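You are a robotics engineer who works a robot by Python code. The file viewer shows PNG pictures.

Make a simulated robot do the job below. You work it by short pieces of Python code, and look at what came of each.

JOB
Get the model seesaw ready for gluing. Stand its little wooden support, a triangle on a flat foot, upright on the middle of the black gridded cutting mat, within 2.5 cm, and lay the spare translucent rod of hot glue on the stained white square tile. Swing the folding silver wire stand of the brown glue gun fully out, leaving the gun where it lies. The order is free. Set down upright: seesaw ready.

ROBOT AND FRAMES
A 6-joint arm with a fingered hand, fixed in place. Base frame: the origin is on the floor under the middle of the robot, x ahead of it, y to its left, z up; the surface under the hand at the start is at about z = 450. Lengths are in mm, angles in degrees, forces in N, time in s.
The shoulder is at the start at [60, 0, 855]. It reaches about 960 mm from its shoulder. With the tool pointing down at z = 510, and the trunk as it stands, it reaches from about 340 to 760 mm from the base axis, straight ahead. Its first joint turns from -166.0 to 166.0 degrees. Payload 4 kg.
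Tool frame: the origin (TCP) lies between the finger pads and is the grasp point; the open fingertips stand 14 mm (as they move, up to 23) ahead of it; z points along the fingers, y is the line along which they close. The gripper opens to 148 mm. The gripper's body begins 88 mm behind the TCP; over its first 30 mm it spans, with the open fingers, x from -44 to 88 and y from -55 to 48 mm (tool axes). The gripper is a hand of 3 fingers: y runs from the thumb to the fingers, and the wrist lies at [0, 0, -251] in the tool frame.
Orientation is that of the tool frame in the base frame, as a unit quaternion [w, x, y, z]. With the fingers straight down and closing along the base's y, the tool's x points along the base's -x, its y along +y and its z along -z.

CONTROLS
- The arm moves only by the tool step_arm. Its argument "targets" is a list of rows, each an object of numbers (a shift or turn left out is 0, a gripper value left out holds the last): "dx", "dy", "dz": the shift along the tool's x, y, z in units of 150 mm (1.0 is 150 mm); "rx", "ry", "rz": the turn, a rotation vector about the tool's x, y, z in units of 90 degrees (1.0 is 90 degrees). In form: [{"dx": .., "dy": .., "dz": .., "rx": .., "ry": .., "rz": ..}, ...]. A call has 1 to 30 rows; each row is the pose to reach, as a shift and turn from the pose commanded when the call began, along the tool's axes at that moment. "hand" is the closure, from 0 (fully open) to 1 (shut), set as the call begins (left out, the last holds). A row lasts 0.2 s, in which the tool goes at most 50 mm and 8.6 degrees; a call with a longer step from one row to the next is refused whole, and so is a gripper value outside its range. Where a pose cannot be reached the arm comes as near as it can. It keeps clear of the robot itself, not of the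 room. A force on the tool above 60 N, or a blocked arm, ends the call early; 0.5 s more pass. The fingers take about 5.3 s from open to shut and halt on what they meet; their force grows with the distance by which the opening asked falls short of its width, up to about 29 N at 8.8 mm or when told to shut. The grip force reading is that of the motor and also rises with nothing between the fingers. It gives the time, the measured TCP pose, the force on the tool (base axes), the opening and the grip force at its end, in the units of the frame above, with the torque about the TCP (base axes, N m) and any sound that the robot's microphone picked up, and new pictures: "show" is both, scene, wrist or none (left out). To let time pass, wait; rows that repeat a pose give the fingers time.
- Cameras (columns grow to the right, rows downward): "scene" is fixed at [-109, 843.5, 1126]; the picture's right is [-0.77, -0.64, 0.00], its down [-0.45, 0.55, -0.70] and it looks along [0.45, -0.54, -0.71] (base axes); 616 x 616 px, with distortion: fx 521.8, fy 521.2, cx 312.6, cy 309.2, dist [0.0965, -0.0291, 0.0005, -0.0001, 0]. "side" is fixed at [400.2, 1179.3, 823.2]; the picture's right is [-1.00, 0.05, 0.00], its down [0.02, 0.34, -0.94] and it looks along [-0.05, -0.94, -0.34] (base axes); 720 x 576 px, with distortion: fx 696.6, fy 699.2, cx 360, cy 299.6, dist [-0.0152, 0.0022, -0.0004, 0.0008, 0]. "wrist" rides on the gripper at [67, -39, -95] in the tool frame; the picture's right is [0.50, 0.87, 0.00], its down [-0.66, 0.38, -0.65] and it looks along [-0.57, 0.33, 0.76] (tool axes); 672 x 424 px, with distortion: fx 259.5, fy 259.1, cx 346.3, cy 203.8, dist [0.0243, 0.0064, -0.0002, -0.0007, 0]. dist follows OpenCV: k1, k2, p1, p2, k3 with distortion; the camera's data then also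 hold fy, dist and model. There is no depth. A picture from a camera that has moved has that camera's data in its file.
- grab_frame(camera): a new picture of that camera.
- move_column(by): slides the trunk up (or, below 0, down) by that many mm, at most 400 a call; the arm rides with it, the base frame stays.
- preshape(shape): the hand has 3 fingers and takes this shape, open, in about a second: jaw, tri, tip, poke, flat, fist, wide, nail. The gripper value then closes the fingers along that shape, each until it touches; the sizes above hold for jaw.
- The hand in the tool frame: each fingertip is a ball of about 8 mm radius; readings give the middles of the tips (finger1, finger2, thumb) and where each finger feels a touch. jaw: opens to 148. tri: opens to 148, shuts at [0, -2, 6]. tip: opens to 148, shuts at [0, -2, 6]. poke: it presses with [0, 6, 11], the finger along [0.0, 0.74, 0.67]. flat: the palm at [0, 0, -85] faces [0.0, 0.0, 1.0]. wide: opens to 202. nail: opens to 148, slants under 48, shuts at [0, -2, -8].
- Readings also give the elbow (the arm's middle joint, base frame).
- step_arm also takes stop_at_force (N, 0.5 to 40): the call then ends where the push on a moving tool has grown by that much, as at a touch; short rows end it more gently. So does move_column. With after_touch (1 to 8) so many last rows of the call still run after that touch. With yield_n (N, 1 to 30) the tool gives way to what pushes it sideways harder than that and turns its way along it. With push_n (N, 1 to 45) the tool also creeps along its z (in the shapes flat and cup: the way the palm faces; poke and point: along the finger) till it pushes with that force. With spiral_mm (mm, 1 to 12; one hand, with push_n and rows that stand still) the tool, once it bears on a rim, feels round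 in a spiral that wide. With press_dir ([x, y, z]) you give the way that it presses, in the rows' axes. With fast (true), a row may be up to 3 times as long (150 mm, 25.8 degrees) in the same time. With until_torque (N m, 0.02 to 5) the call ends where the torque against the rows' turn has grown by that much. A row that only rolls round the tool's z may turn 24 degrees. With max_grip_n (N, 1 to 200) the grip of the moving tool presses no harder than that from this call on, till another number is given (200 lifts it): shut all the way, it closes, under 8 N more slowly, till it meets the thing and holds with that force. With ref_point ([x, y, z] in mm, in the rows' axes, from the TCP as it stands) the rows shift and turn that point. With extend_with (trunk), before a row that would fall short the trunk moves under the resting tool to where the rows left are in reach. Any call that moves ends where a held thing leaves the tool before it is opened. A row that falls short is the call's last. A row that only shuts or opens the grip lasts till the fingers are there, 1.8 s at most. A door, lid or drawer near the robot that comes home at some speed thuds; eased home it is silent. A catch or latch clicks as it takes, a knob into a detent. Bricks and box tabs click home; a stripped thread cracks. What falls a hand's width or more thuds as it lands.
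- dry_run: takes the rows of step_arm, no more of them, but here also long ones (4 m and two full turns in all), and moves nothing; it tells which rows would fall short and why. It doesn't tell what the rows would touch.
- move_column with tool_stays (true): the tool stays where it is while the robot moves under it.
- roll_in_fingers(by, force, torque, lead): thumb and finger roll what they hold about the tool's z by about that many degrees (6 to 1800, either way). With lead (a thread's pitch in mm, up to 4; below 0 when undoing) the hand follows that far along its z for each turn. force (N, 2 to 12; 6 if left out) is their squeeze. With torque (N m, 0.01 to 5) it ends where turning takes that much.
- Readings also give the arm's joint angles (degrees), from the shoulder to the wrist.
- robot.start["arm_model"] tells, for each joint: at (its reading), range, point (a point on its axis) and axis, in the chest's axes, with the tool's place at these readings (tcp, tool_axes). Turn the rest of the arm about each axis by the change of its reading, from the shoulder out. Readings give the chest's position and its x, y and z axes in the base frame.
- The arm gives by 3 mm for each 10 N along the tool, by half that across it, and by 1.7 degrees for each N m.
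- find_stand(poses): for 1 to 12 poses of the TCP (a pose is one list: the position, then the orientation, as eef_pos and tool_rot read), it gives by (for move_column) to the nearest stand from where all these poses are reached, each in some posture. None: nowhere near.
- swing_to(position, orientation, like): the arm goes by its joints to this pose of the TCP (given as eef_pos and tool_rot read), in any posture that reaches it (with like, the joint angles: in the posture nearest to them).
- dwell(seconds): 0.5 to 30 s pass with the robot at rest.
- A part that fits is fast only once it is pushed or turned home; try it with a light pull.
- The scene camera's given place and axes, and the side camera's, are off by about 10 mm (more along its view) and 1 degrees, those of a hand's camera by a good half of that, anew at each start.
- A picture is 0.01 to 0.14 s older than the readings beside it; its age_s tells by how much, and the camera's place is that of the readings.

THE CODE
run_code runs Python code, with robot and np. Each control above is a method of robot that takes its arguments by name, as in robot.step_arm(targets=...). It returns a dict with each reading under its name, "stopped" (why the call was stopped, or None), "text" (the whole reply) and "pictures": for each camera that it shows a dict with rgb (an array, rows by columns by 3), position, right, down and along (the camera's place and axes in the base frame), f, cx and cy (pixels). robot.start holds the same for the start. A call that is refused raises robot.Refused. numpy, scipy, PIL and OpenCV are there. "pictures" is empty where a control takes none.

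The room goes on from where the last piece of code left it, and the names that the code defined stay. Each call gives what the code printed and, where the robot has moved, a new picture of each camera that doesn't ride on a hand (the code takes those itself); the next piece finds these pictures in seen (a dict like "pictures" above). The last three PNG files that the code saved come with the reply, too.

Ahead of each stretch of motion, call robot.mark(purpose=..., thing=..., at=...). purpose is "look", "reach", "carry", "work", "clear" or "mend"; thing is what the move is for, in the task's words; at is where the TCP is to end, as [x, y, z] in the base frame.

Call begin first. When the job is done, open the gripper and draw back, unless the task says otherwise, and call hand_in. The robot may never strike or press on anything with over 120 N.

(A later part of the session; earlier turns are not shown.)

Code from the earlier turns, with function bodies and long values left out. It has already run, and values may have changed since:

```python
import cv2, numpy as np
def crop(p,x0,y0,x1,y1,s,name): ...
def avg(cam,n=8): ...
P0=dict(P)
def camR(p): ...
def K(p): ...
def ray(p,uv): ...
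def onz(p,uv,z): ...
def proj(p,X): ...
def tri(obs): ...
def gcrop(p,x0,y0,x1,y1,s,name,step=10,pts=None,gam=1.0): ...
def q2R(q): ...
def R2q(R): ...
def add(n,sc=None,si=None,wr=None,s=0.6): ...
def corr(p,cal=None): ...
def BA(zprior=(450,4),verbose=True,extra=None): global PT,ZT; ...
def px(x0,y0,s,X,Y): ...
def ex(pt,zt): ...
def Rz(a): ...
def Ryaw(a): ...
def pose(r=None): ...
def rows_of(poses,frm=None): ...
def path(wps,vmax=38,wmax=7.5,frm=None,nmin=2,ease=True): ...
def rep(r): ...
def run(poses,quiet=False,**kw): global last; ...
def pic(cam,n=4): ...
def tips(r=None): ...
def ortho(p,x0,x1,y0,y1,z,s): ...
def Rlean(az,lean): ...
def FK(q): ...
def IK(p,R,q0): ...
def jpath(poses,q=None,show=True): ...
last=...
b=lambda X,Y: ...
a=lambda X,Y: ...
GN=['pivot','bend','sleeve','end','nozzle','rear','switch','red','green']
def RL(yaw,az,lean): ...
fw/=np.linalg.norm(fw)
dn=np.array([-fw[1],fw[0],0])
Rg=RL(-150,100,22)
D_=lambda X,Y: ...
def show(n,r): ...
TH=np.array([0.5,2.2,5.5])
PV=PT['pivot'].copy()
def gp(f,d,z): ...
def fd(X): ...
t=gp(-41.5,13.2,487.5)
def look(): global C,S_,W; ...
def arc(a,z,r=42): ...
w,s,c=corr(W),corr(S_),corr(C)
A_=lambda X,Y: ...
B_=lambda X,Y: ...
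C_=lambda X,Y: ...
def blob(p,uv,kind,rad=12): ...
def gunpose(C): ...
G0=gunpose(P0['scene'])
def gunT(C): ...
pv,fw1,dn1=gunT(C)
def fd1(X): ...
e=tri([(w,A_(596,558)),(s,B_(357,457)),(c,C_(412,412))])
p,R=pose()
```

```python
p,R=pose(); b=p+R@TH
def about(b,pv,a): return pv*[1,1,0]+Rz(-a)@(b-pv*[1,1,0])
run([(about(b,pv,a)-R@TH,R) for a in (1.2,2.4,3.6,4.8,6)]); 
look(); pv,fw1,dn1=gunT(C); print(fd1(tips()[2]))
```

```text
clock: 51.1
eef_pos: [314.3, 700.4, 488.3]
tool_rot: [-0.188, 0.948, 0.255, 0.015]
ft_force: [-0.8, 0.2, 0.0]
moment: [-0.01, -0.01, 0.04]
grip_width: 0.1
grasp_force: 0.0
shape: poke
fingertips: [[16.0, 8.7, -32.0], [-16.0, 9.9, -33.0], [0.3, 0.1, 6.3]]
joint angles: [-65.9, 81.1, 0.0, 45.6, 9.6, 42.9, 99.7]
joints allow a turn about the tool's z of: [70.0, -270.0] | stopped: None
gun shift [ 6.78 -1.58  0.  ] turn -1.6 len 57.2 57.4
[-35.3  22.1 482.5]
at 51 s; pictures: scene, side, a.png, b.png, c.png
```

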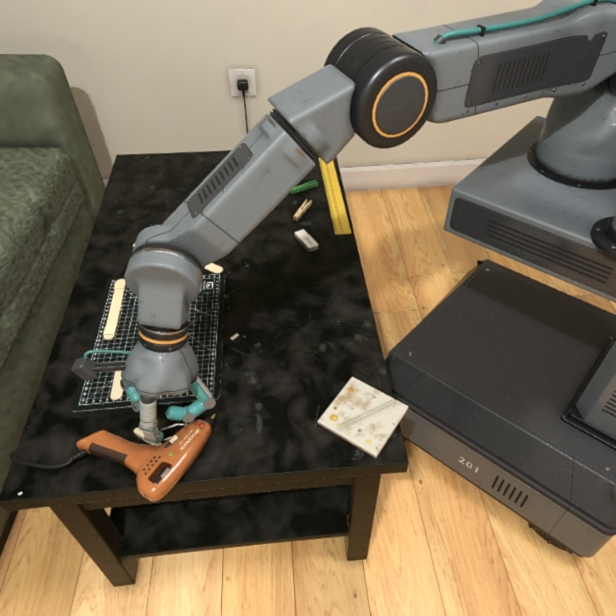

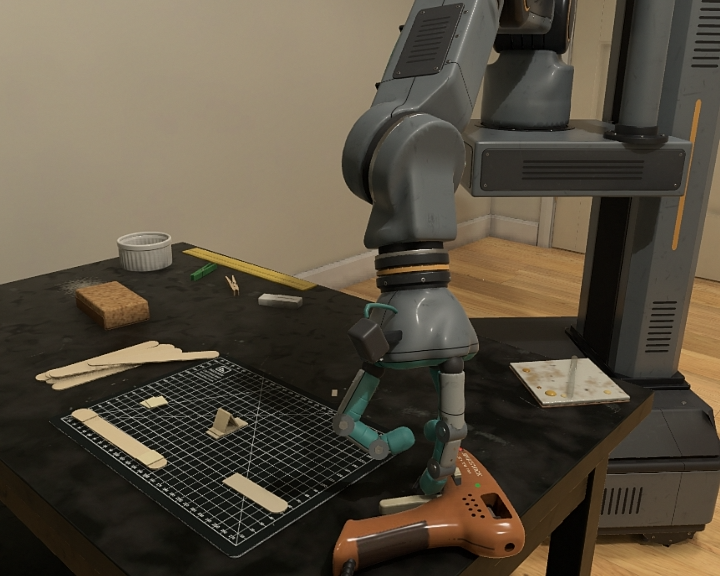

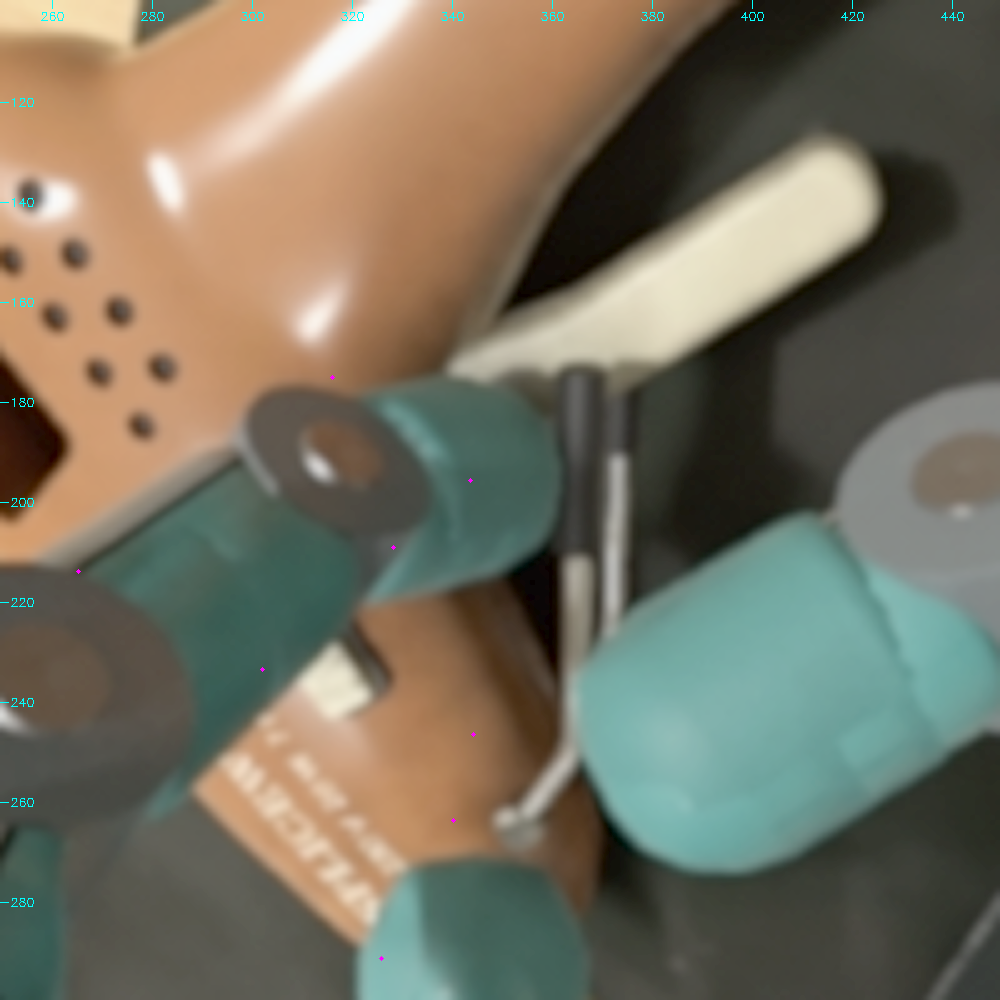

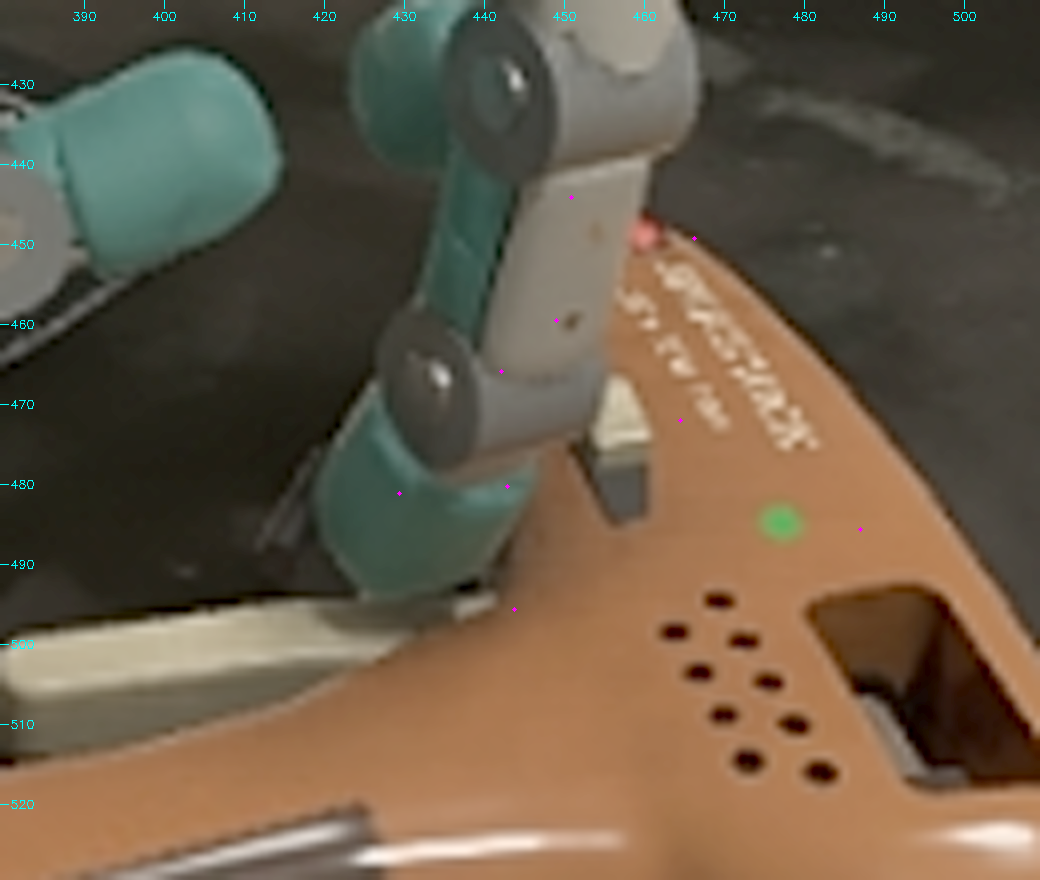

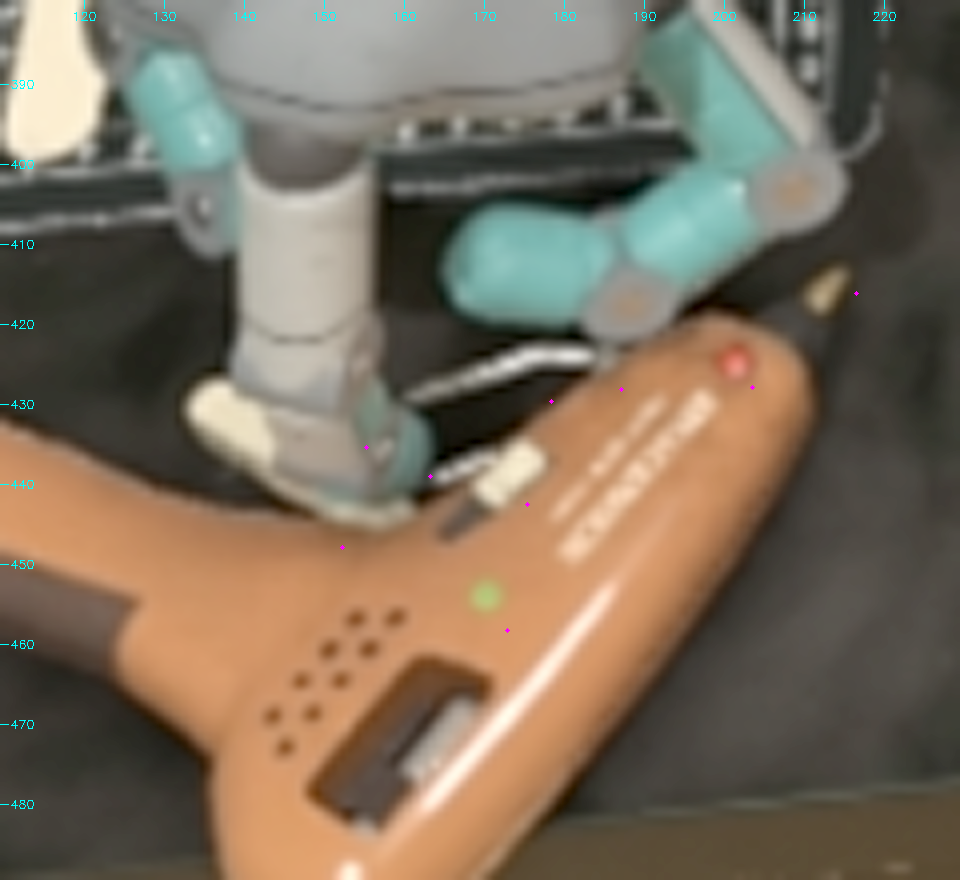

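```python
def sweep(da,r1=None,z1=None,step=2.5,**kw):
    p,R=pose(); b=p+R@TH; v=(b-pv)*[1,1,0]; r0=np.linalg.norm(v); a0=np.degrees(np.arctan2(v@dn1,-(v@fw1)))
    r1=r0 if r1 is None else r1; z1=b[2] if z1 is None else z1
    n=int(np.ceil(abs(da)/step)); out=[]
    for s in np.arange(1,n+1)/n:
        x=pv+Rz(-da*s)@v*(r0+(r1-r0)*s)/r0; x[2]=b[2]+(z1-b[2])*s; out.append((x-R@TH,R))
    print('from',a0,r0,'to',a0+da,r1); run(out,**kw)
def look2():
    global W,S_,C,pv,fw1,dn1
    W=pic('wrist',6);S_=pic('side',6);C=pic('scene',6)
    pv,fw1,dn1=gunT(C); print('ball',fd1(tips()[2]))
    gcrop(W,190,70,450,310,4,'a.png',20,gam=.65,pts=proj(corr(W),[pv]))
    gcrop(S_,360,400,510,530,7,'b.png',gam=.65,pts=proj(corr(S_),[pv]))
    gcrop(C,110,360,240,490,8,'c.png',gam=.7,pts=proj(corr(C),[pv]))
sweep(30,44,481.3); look2()
```

```text
from 34.672626833096196 40.46057591523835 to 64.67262683309619 44
clock: 54.0
eef_pos: [333.3, 689.0, 487.5]
tool_rot: [-0.188, 0.948, 0.257, 0.015]
ft_force: [-0.4, 0.0, 0.3]
moment: [0.02, -0.03, -0.04]
grip_width: 0.1
grasp_force: 0.0
shape: poke
fingertips: [[16.0, 8.7, -32.0], [-16.0, 9.9, -33.0], [0.3, 0.1, 6.3]]
joint angles: [-64.0, 80.5, 0.0, 47.0, 10.8, 42.5, 96.9]
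joints allow a turn about the tool's z of: [70.0, -270.0] | stopped: None
gun shift [ 6.97 -1.77  0.  ] turn -1.6 len 57.1 57.4
ball [-21.2  38.8 481.7]
at 54 s; pictures: scene, side, a.png, b.png, c.png
```

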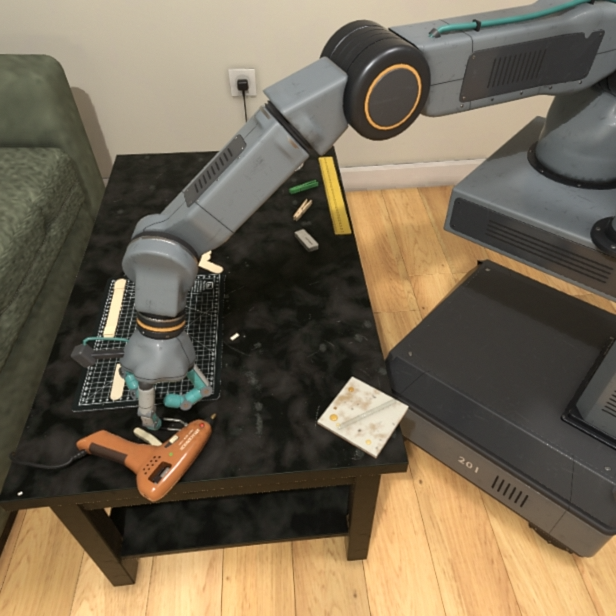

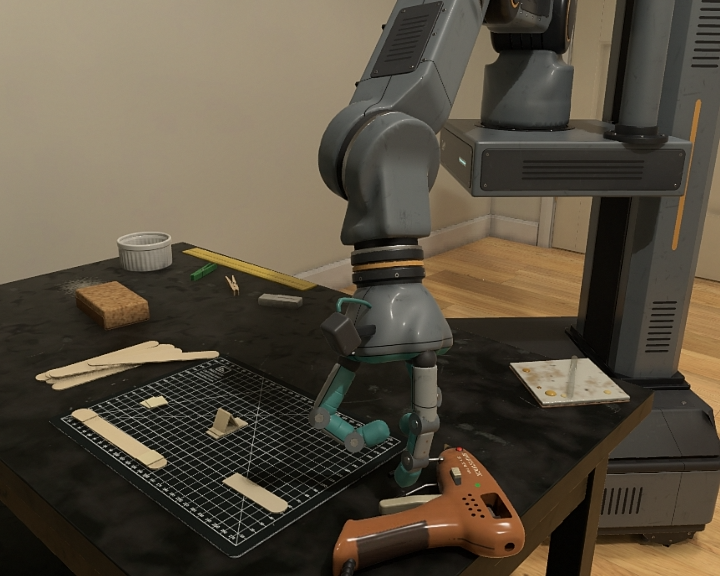

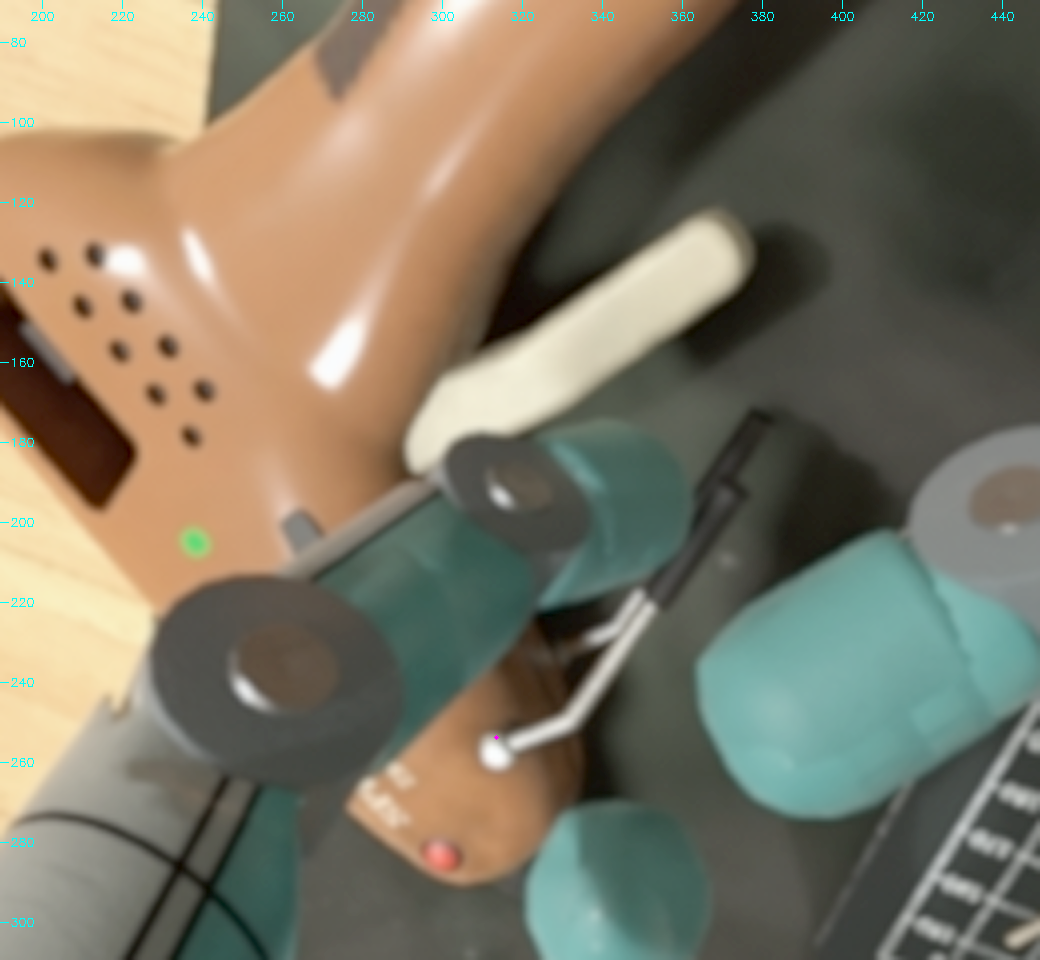

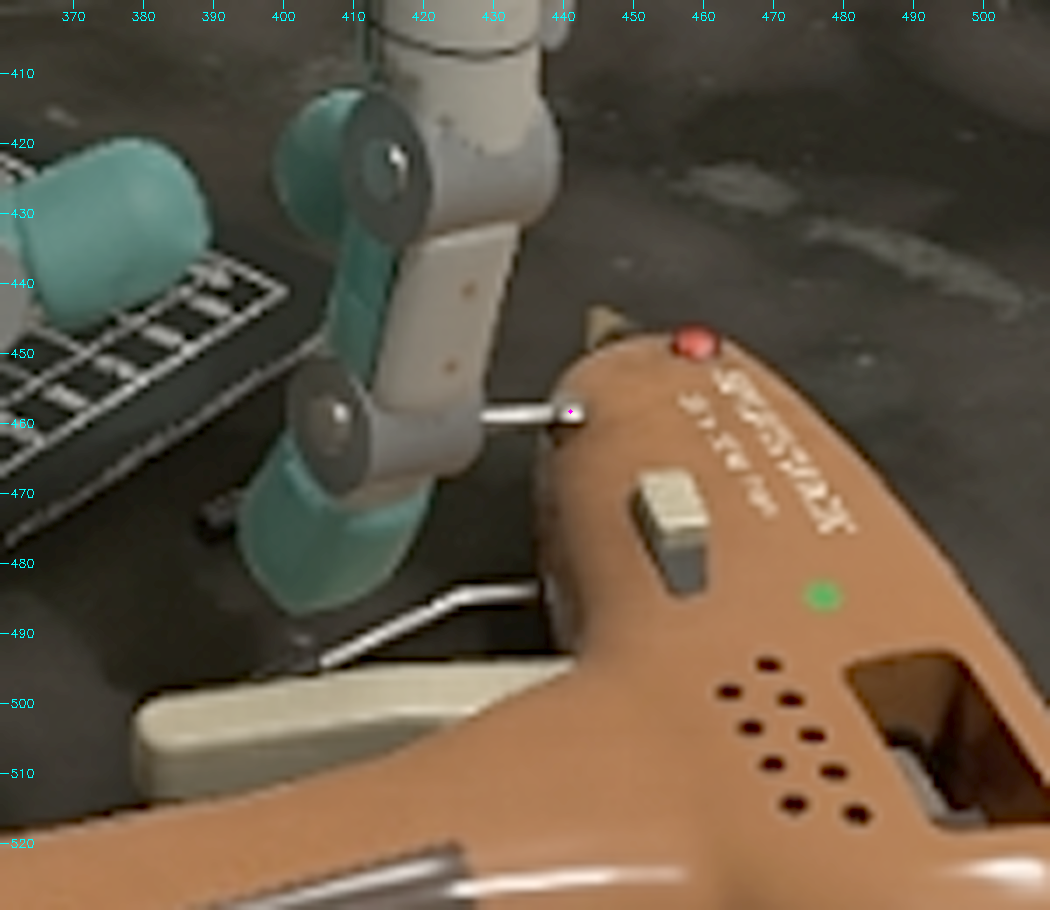

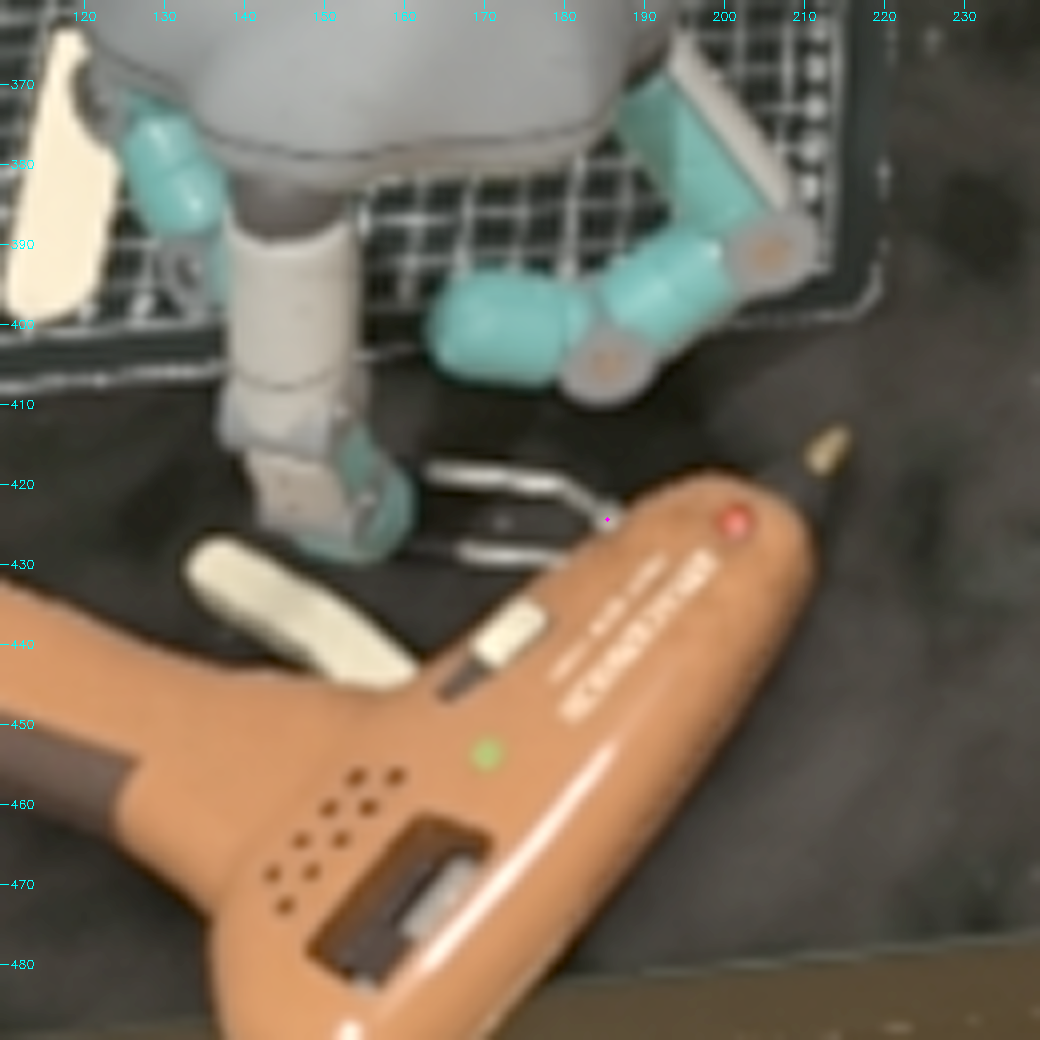

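```python
def stand_angle(piv,slv,crop=(190,70,4)):
    w=corr(W); a=onz(w,px(*crop,*piv),478.3); b=onz(w,px(*crop,*slv),478.6); v=b-a
    return round(np.degrees(np.arctan2(v@dn1,-(v@fw1)))-29.8,1),round(np.linalg.norm(v),1)
print(stand_angle((496,752),(652,606)))
sweep(25,43.5,481.3); look2()
```

```text
(np.float64(47.4), np.float64(34.2))
from 64.26491783199016 44.16563884277012 to 89.26491783199016 43.5
clock: 56.5
eef_pos: [340.7, 671.4, 486.6]
tool_rot: [-0.188, 0.948, 0.256, 0.015]
ft_force: [-0.4, 0.2, 1.2]
moment: [0.02, -0.02, -0.01]
grip_width: 0.1
grasp_force: 0.1
shape: poke
fingertips: [[16.0, 8.7, -32.0], [-16.0, 9.9, -33.0], [0.3, 0.1, 6.3]]
touch: [-, -, [-2.5, 6.7, 5.2]]
joint angles: [-62.8, 78.0, 0.0, 53.4, 14.5, 38.8, 93.8]
joints allow a turn about the tool's z of: [80.0, -260.0] | stopped: None
gun shift [ 6.94 -1.79  0.  ] turn -1.6 len 57.1 57.4
ball [ -2.7  43.3 480.8]
at 56 s; pictures: scene, side, a.png, b.png, c.png
```

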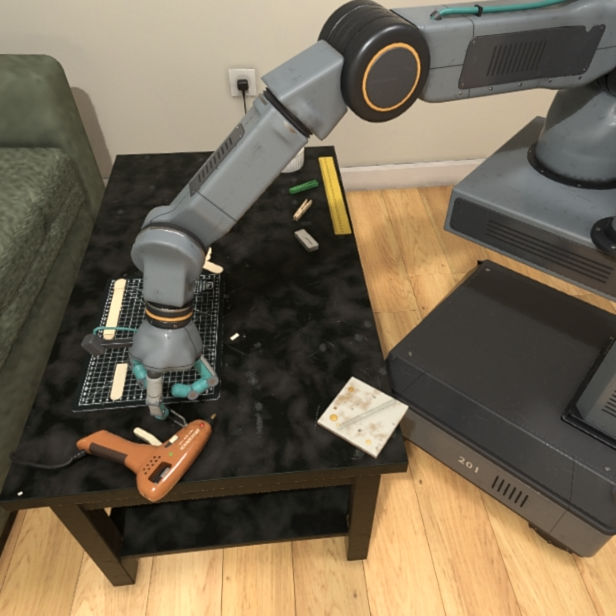

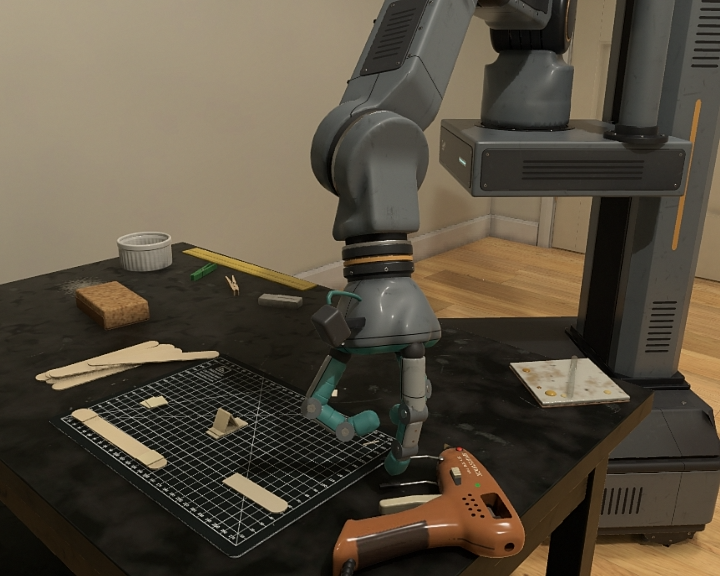

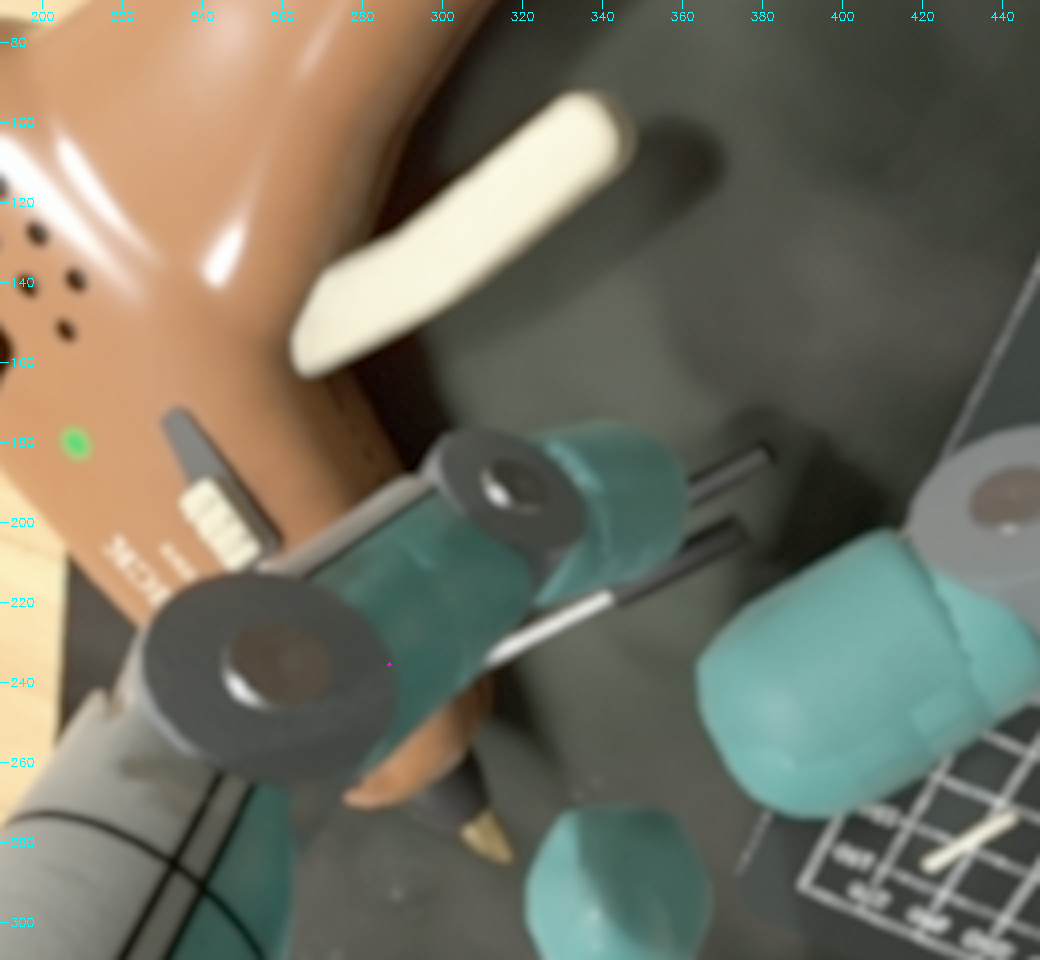

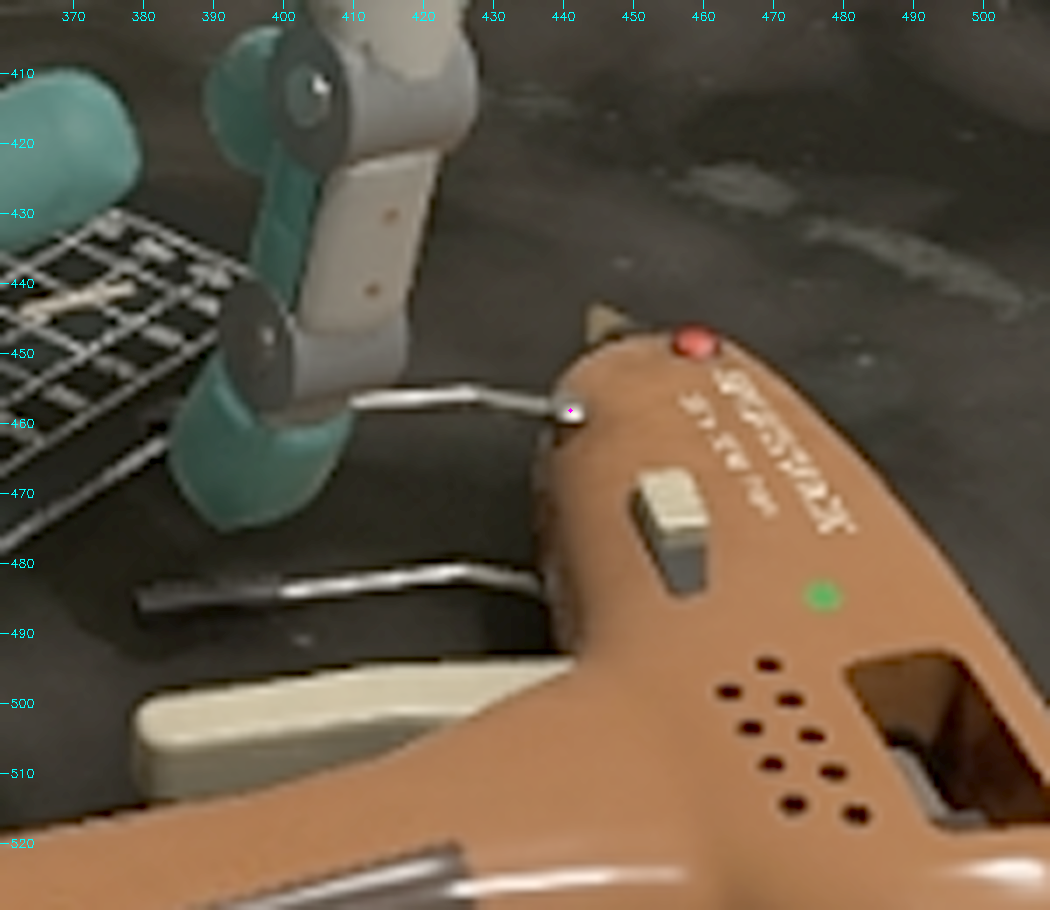

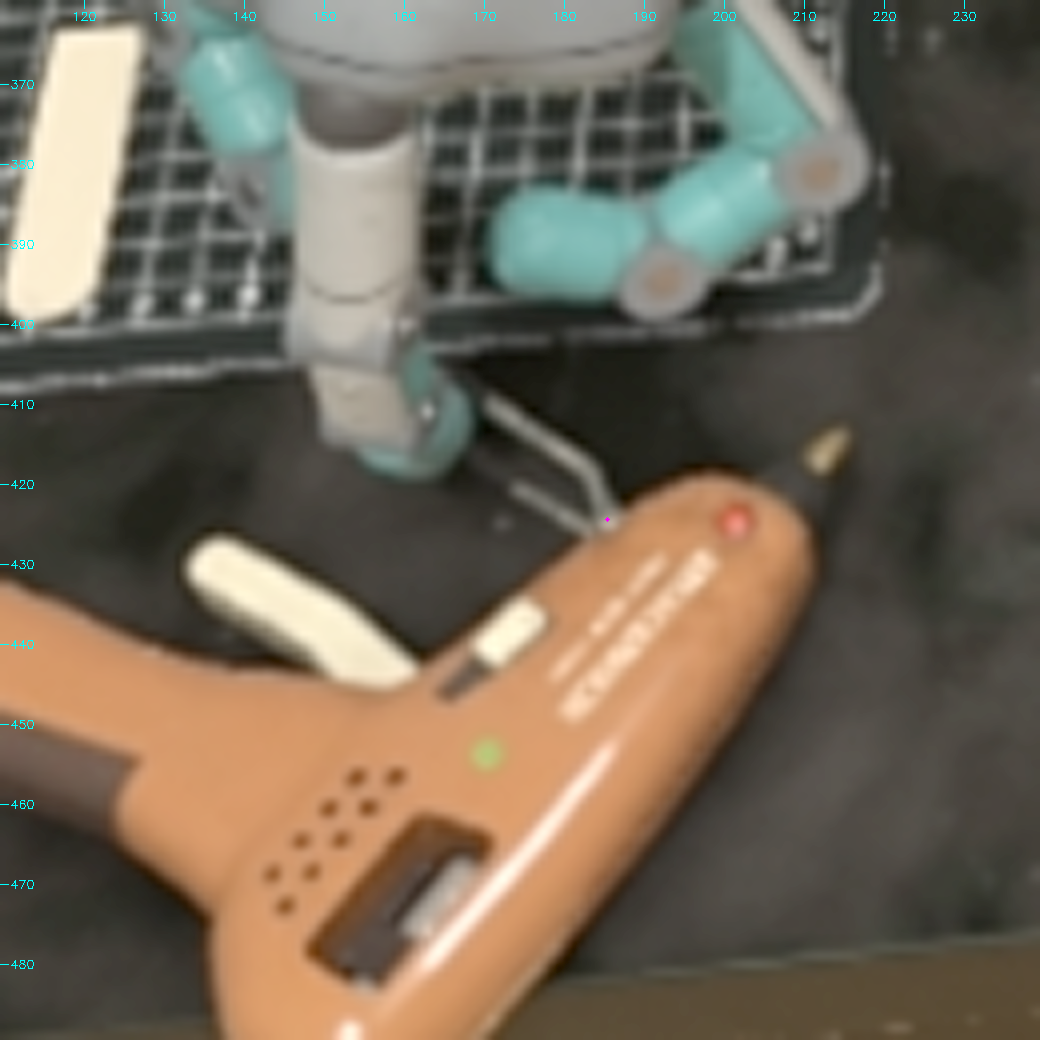

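```python
pv_ref,fw_ref=pv.copy(),fw1.copy()
for i in range(3):
    sweep(10,43,481.3); look2()
    mv=np.linalg.norm(pv-pv_ref); print('moved',mv)
    if mv>0.9 or 'sound' in last['text'] or 'click' in last['text']: break
```

```text
from 89.16269549725801 44.28761515319143 to 99.16269549725801 43
clock: 57.7
eef_pos: [339.2, 663.3, 487.5]
tool_rot: [-0.188, 0.948, 0.256, 0.015]
ft_force: [-0.3, 0.4, -1.2]
moment: [0.0, 0.02, 0.01]
grip_width: 0.1
grasp_force: 0.0
shape: poke
fingertips: [[16.0, 8.7, -32.0], [-16.0, 9.9, -33.0], [0.3, 0.1, 6.3]]
joint angles: [-62.5, 76.7, 0.0, 56.5, 16.3, 37.0, 92.5]
joints allow a turn about the tool's z of: [80.0, -260.0] | stopped: None
gun shift [ 6.9  -1.71  0.  ] turn -1.6 len 57.2 57.4
ball [  5.1  40.6 481.7]
moved 0.09452866163466596
from 99.82574337440916 42.14790574316968 to 109.82574337440916 43
clock: 59.0
eef_pos: [339.4, 655.0, 487.1]
tool_rot: [-0.188, 0.948, 0.257, 0.014]
ft_force: [0.4, 0.0, 0.3]
moment: [-0.01, 0.01, -0.02]
grip_width: 0.1
grasp_force: 0.1
shape: poke
fingertips: [[16.0, 8.7, -32.0], [-16.0, 9.9, -33.0], [0.3, 0.1, 6.3]]
touch: [-, -, [-5.4, 5.6, 4.6]]
joint angles: [-62.2, 75.7, 0.0, 59.2, 18.1, 35.3, 91.1]
joints allow a turn about the tool's z of: [80.0, -260.0] | stopped: None
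gun shift [ 6.63 -2.22  0.  ] turn -2.9 len 57.2 57.4
ball [ 11.7  40.4 481.2]
moved 1.070336652008042
at 59 s; pictures: scene, side, a.png, b.png, c.png
```

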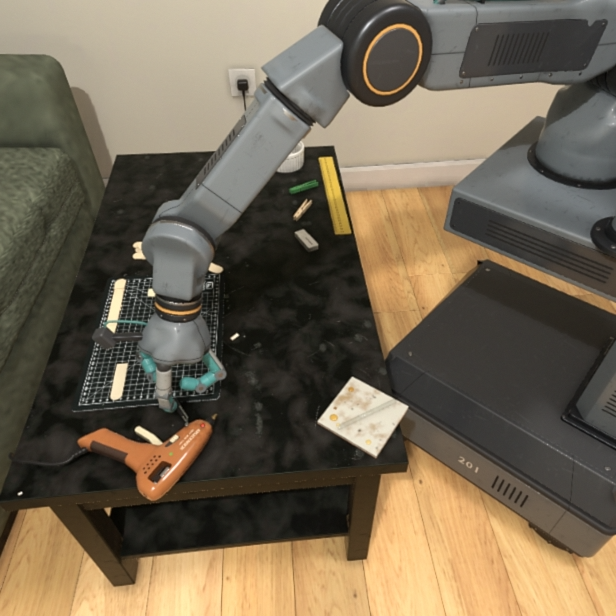

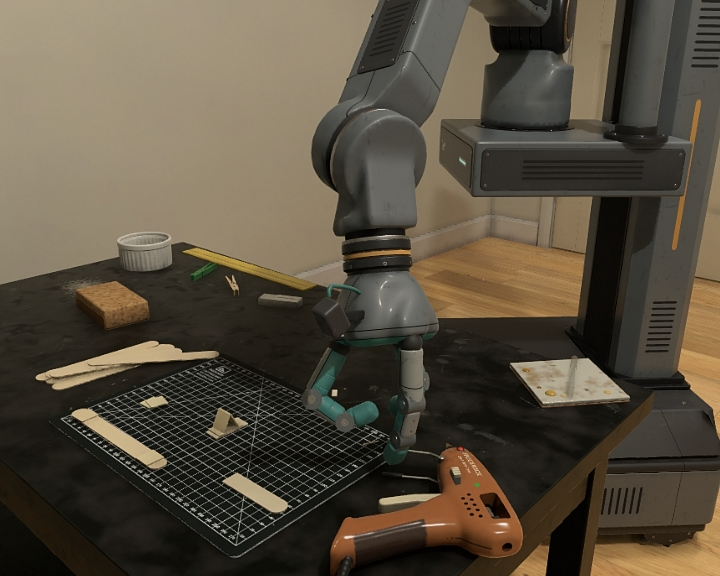

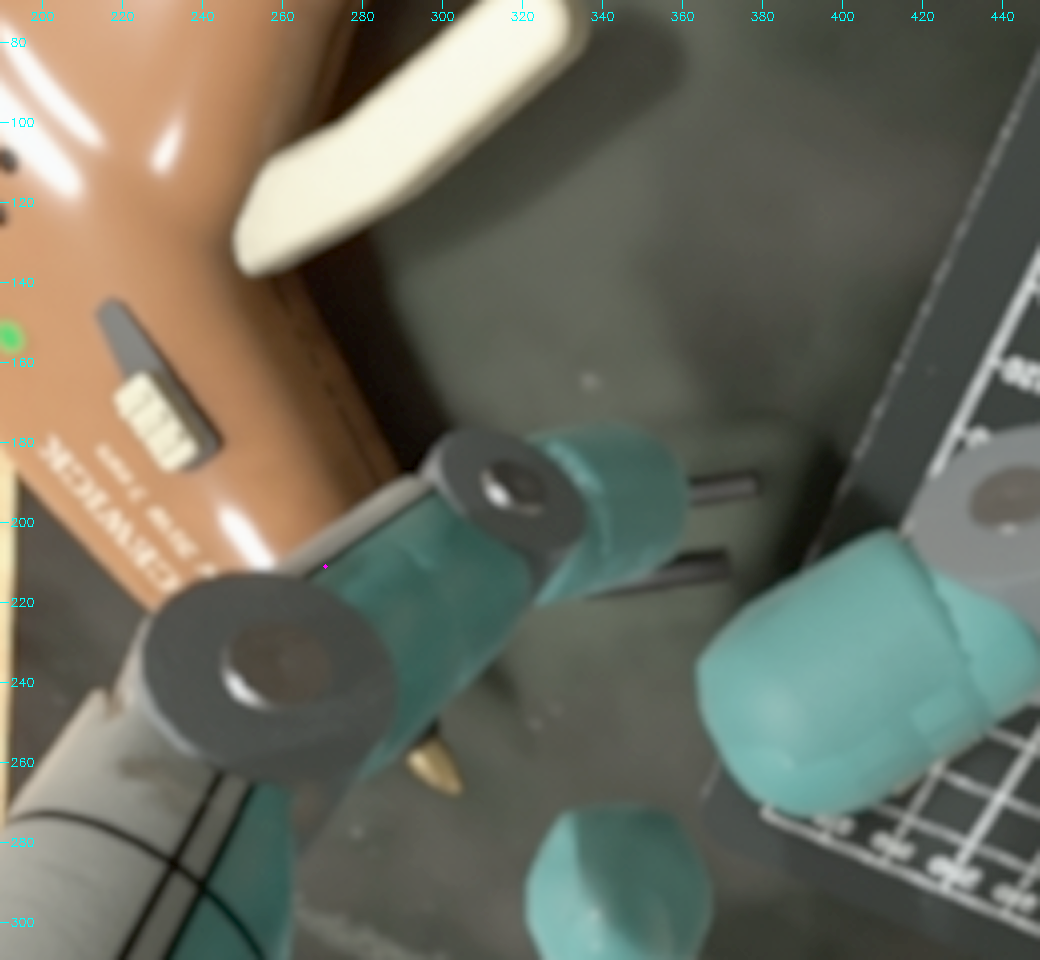

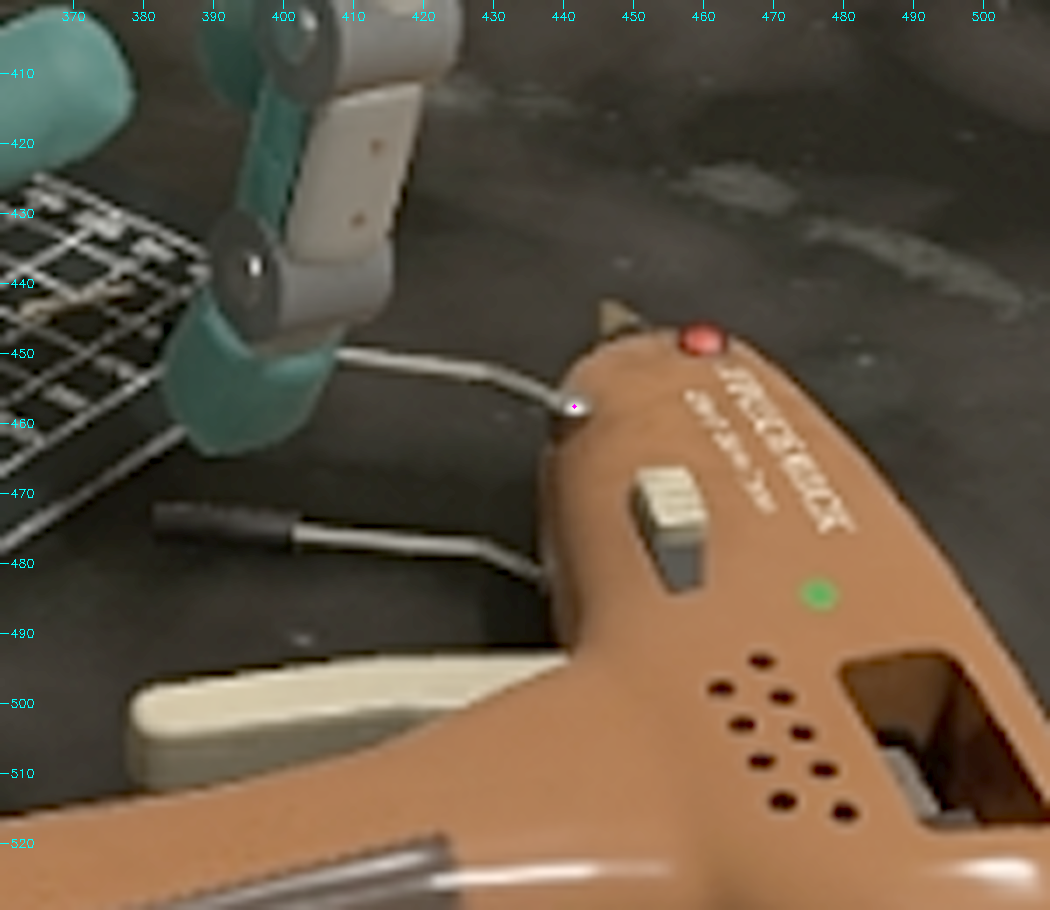

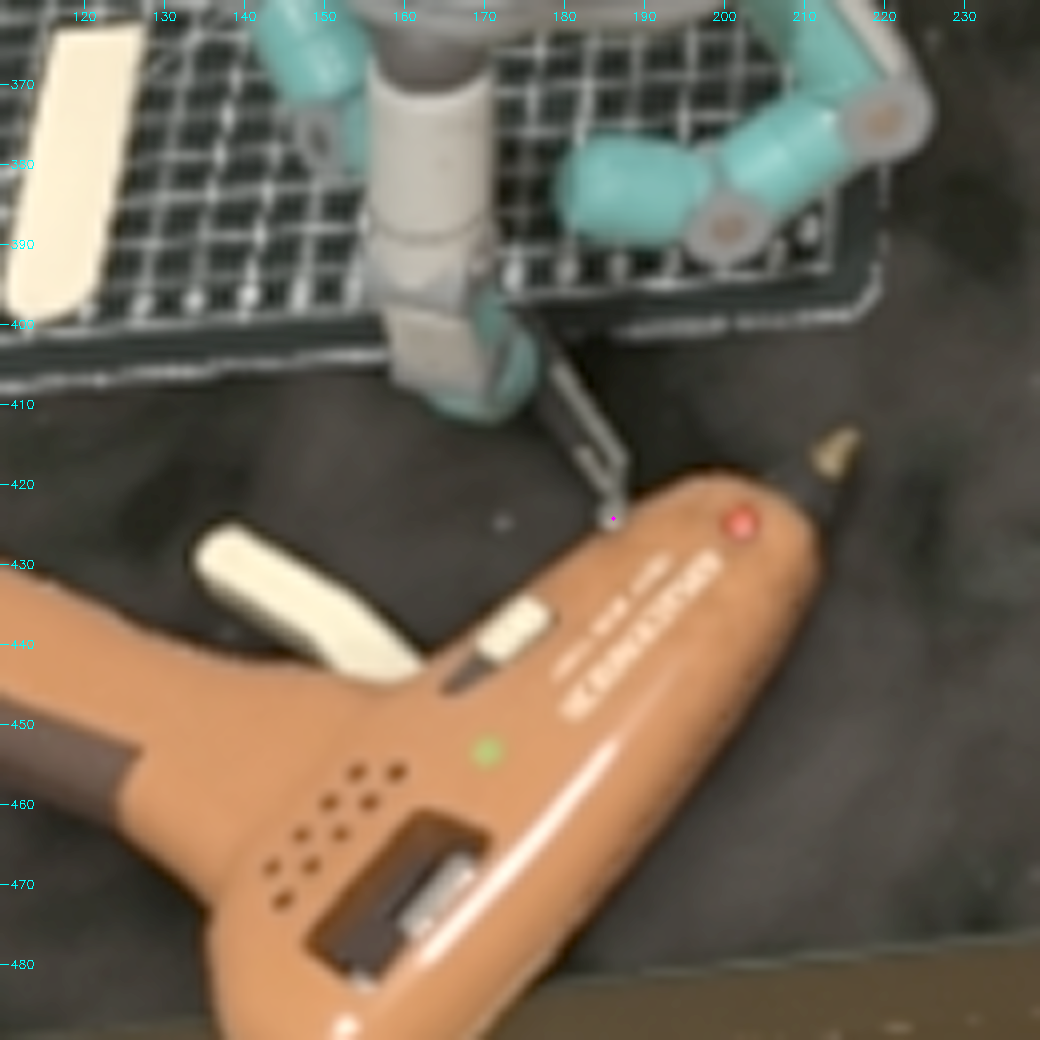

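```python
W16,S16,C16=W,S_,C
w,s,c=corr(W),corr(S_),corr(C)
A_=lambda X,Y:px(190,70,4,X,Y); B_=lambda X,Y:px(360,400,7,X,Y); C_=lambda X,Y:px(110,360,8,X,Y)
def sh(n,e):
    X=e[0]; q=fd1(X); print(n,X,q,'ang',round(np.degrees(np.arctan2(q[1],-q[0])),1),'r',round(np.hypot(q[0],q[1]),1),e[1])
sh('pivot',tri([(s,B_(574,406)),(c,C_(612,520))]))
sh('bend',tri([(s,B_(490,370)),(c,C_(622,462))]))
sh('lower end',tri([(s,B_(153,517)),(w,A_(758,486))]))
sh('lower sleeve',tri([(s,B_(293,534)),(c,C_(580,447))]))
sh('upper sleeve',(onz(c,C_(555,366),478.8),0))
sh('upper end',(onz(w,A_(728,567),478.5),0))
print('initial: bend',np.degrees(np.arctan2(9.1,7.7)),'sleeve',np.degrees(np.arctan2(16.9,29.5)),'end',np.degrees(np.arctan2(22.5,46.4)))
# gun outline in its own frame, from the start picture
c0=corr(P0['scene']); E_=lambda X,Y:px(60,400,7,X,Y)
for n,uv in [('butt front',E_(312,249)),('butt rear',E_(118,352))]: print(n,fd(onz(c0,uv,470)))
```

```text
pivot [297.62 663.59 478.33] [ -0.3   0.1 478.3] ang 18.4 r 0.3 [0.2, 0.2]
bend [306.33 654.24 477.46] [ 10.2   7.4 477.5] ang 144.0 r 12.6 [0.4, 0.4]
lower end [347.53 643.53 450.31] [ 26.5  46.7 450.3] ang 119.6 r 53.7 [0.4, 0.4]
lower sleeve [330.24 649.71 451.95] [ 18.   30.4 452. ] ang 120.6 r 35.3 [0.4, 0.4]
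upper sleeve [330.27 649.31 478.8 ] [ 18.4  30.4 478.8] ang 121.2 r 35.5 0
upper end [348.03 643.94 478.5 ] [ 26.2  47.3 478.5] ang 119.0 r 54.1 0
initial: bend 49.76364169072618 sleeve 29.80759099044973 end 25.86938639326223
butt front [-59.8  99.8 470. ]
butt rear [-93.9 116.1 470. ]
at 59 s; pictures: none, as the robot has not moved
```

```python
p,R=pose()
out=0.44*fw1+0.9*dn1; tan=0.9*fw1-0.44*dn1
steps=[(2,-1.8),(6.5,-1.8),(7,0),(7.3,3.3)]
robot.mark(purpose='work',thing='folding silver wire stand of the glue gun',at=(p+7.3*out+3.3*tan).tolist())
run([(p+o*out+t*tan,R) for o,t in steps]); look2()
```

```text
clock: 60.1
eef_pos: [346.7, 650.6, 486.3]
tool_rot: [-0.189, 0.948, 0.256, 0.014]
ft_force: [-0.3, 0.3, 0.3]
moment: [0.02, -0.02, -0.01]
grip_width: 0.1
grasp_force: 0.1
shape: poke
fingertips: [[16.0, 8.7, -32.0], [-16.0, 9.9, -33.0], [0.3, 0.1, 6.3]]
touch: [-, -, [-5.1, 4.8, 5.0]]
joint angles: [-61.5, 75.5, 0.0, 59.7, 18.7, 35.2, 89.9]
joints allow a turn about the tool's z of: [80.0, -260.0] | stopped: None
gun shift [ 6.45 -3.03  0.  ] turn -4.5 len 57.2 57.4
ball [ 14.4  48.3 480.5]
at 60 s; pictures: scene, side, a.png, b.png, c.png
```

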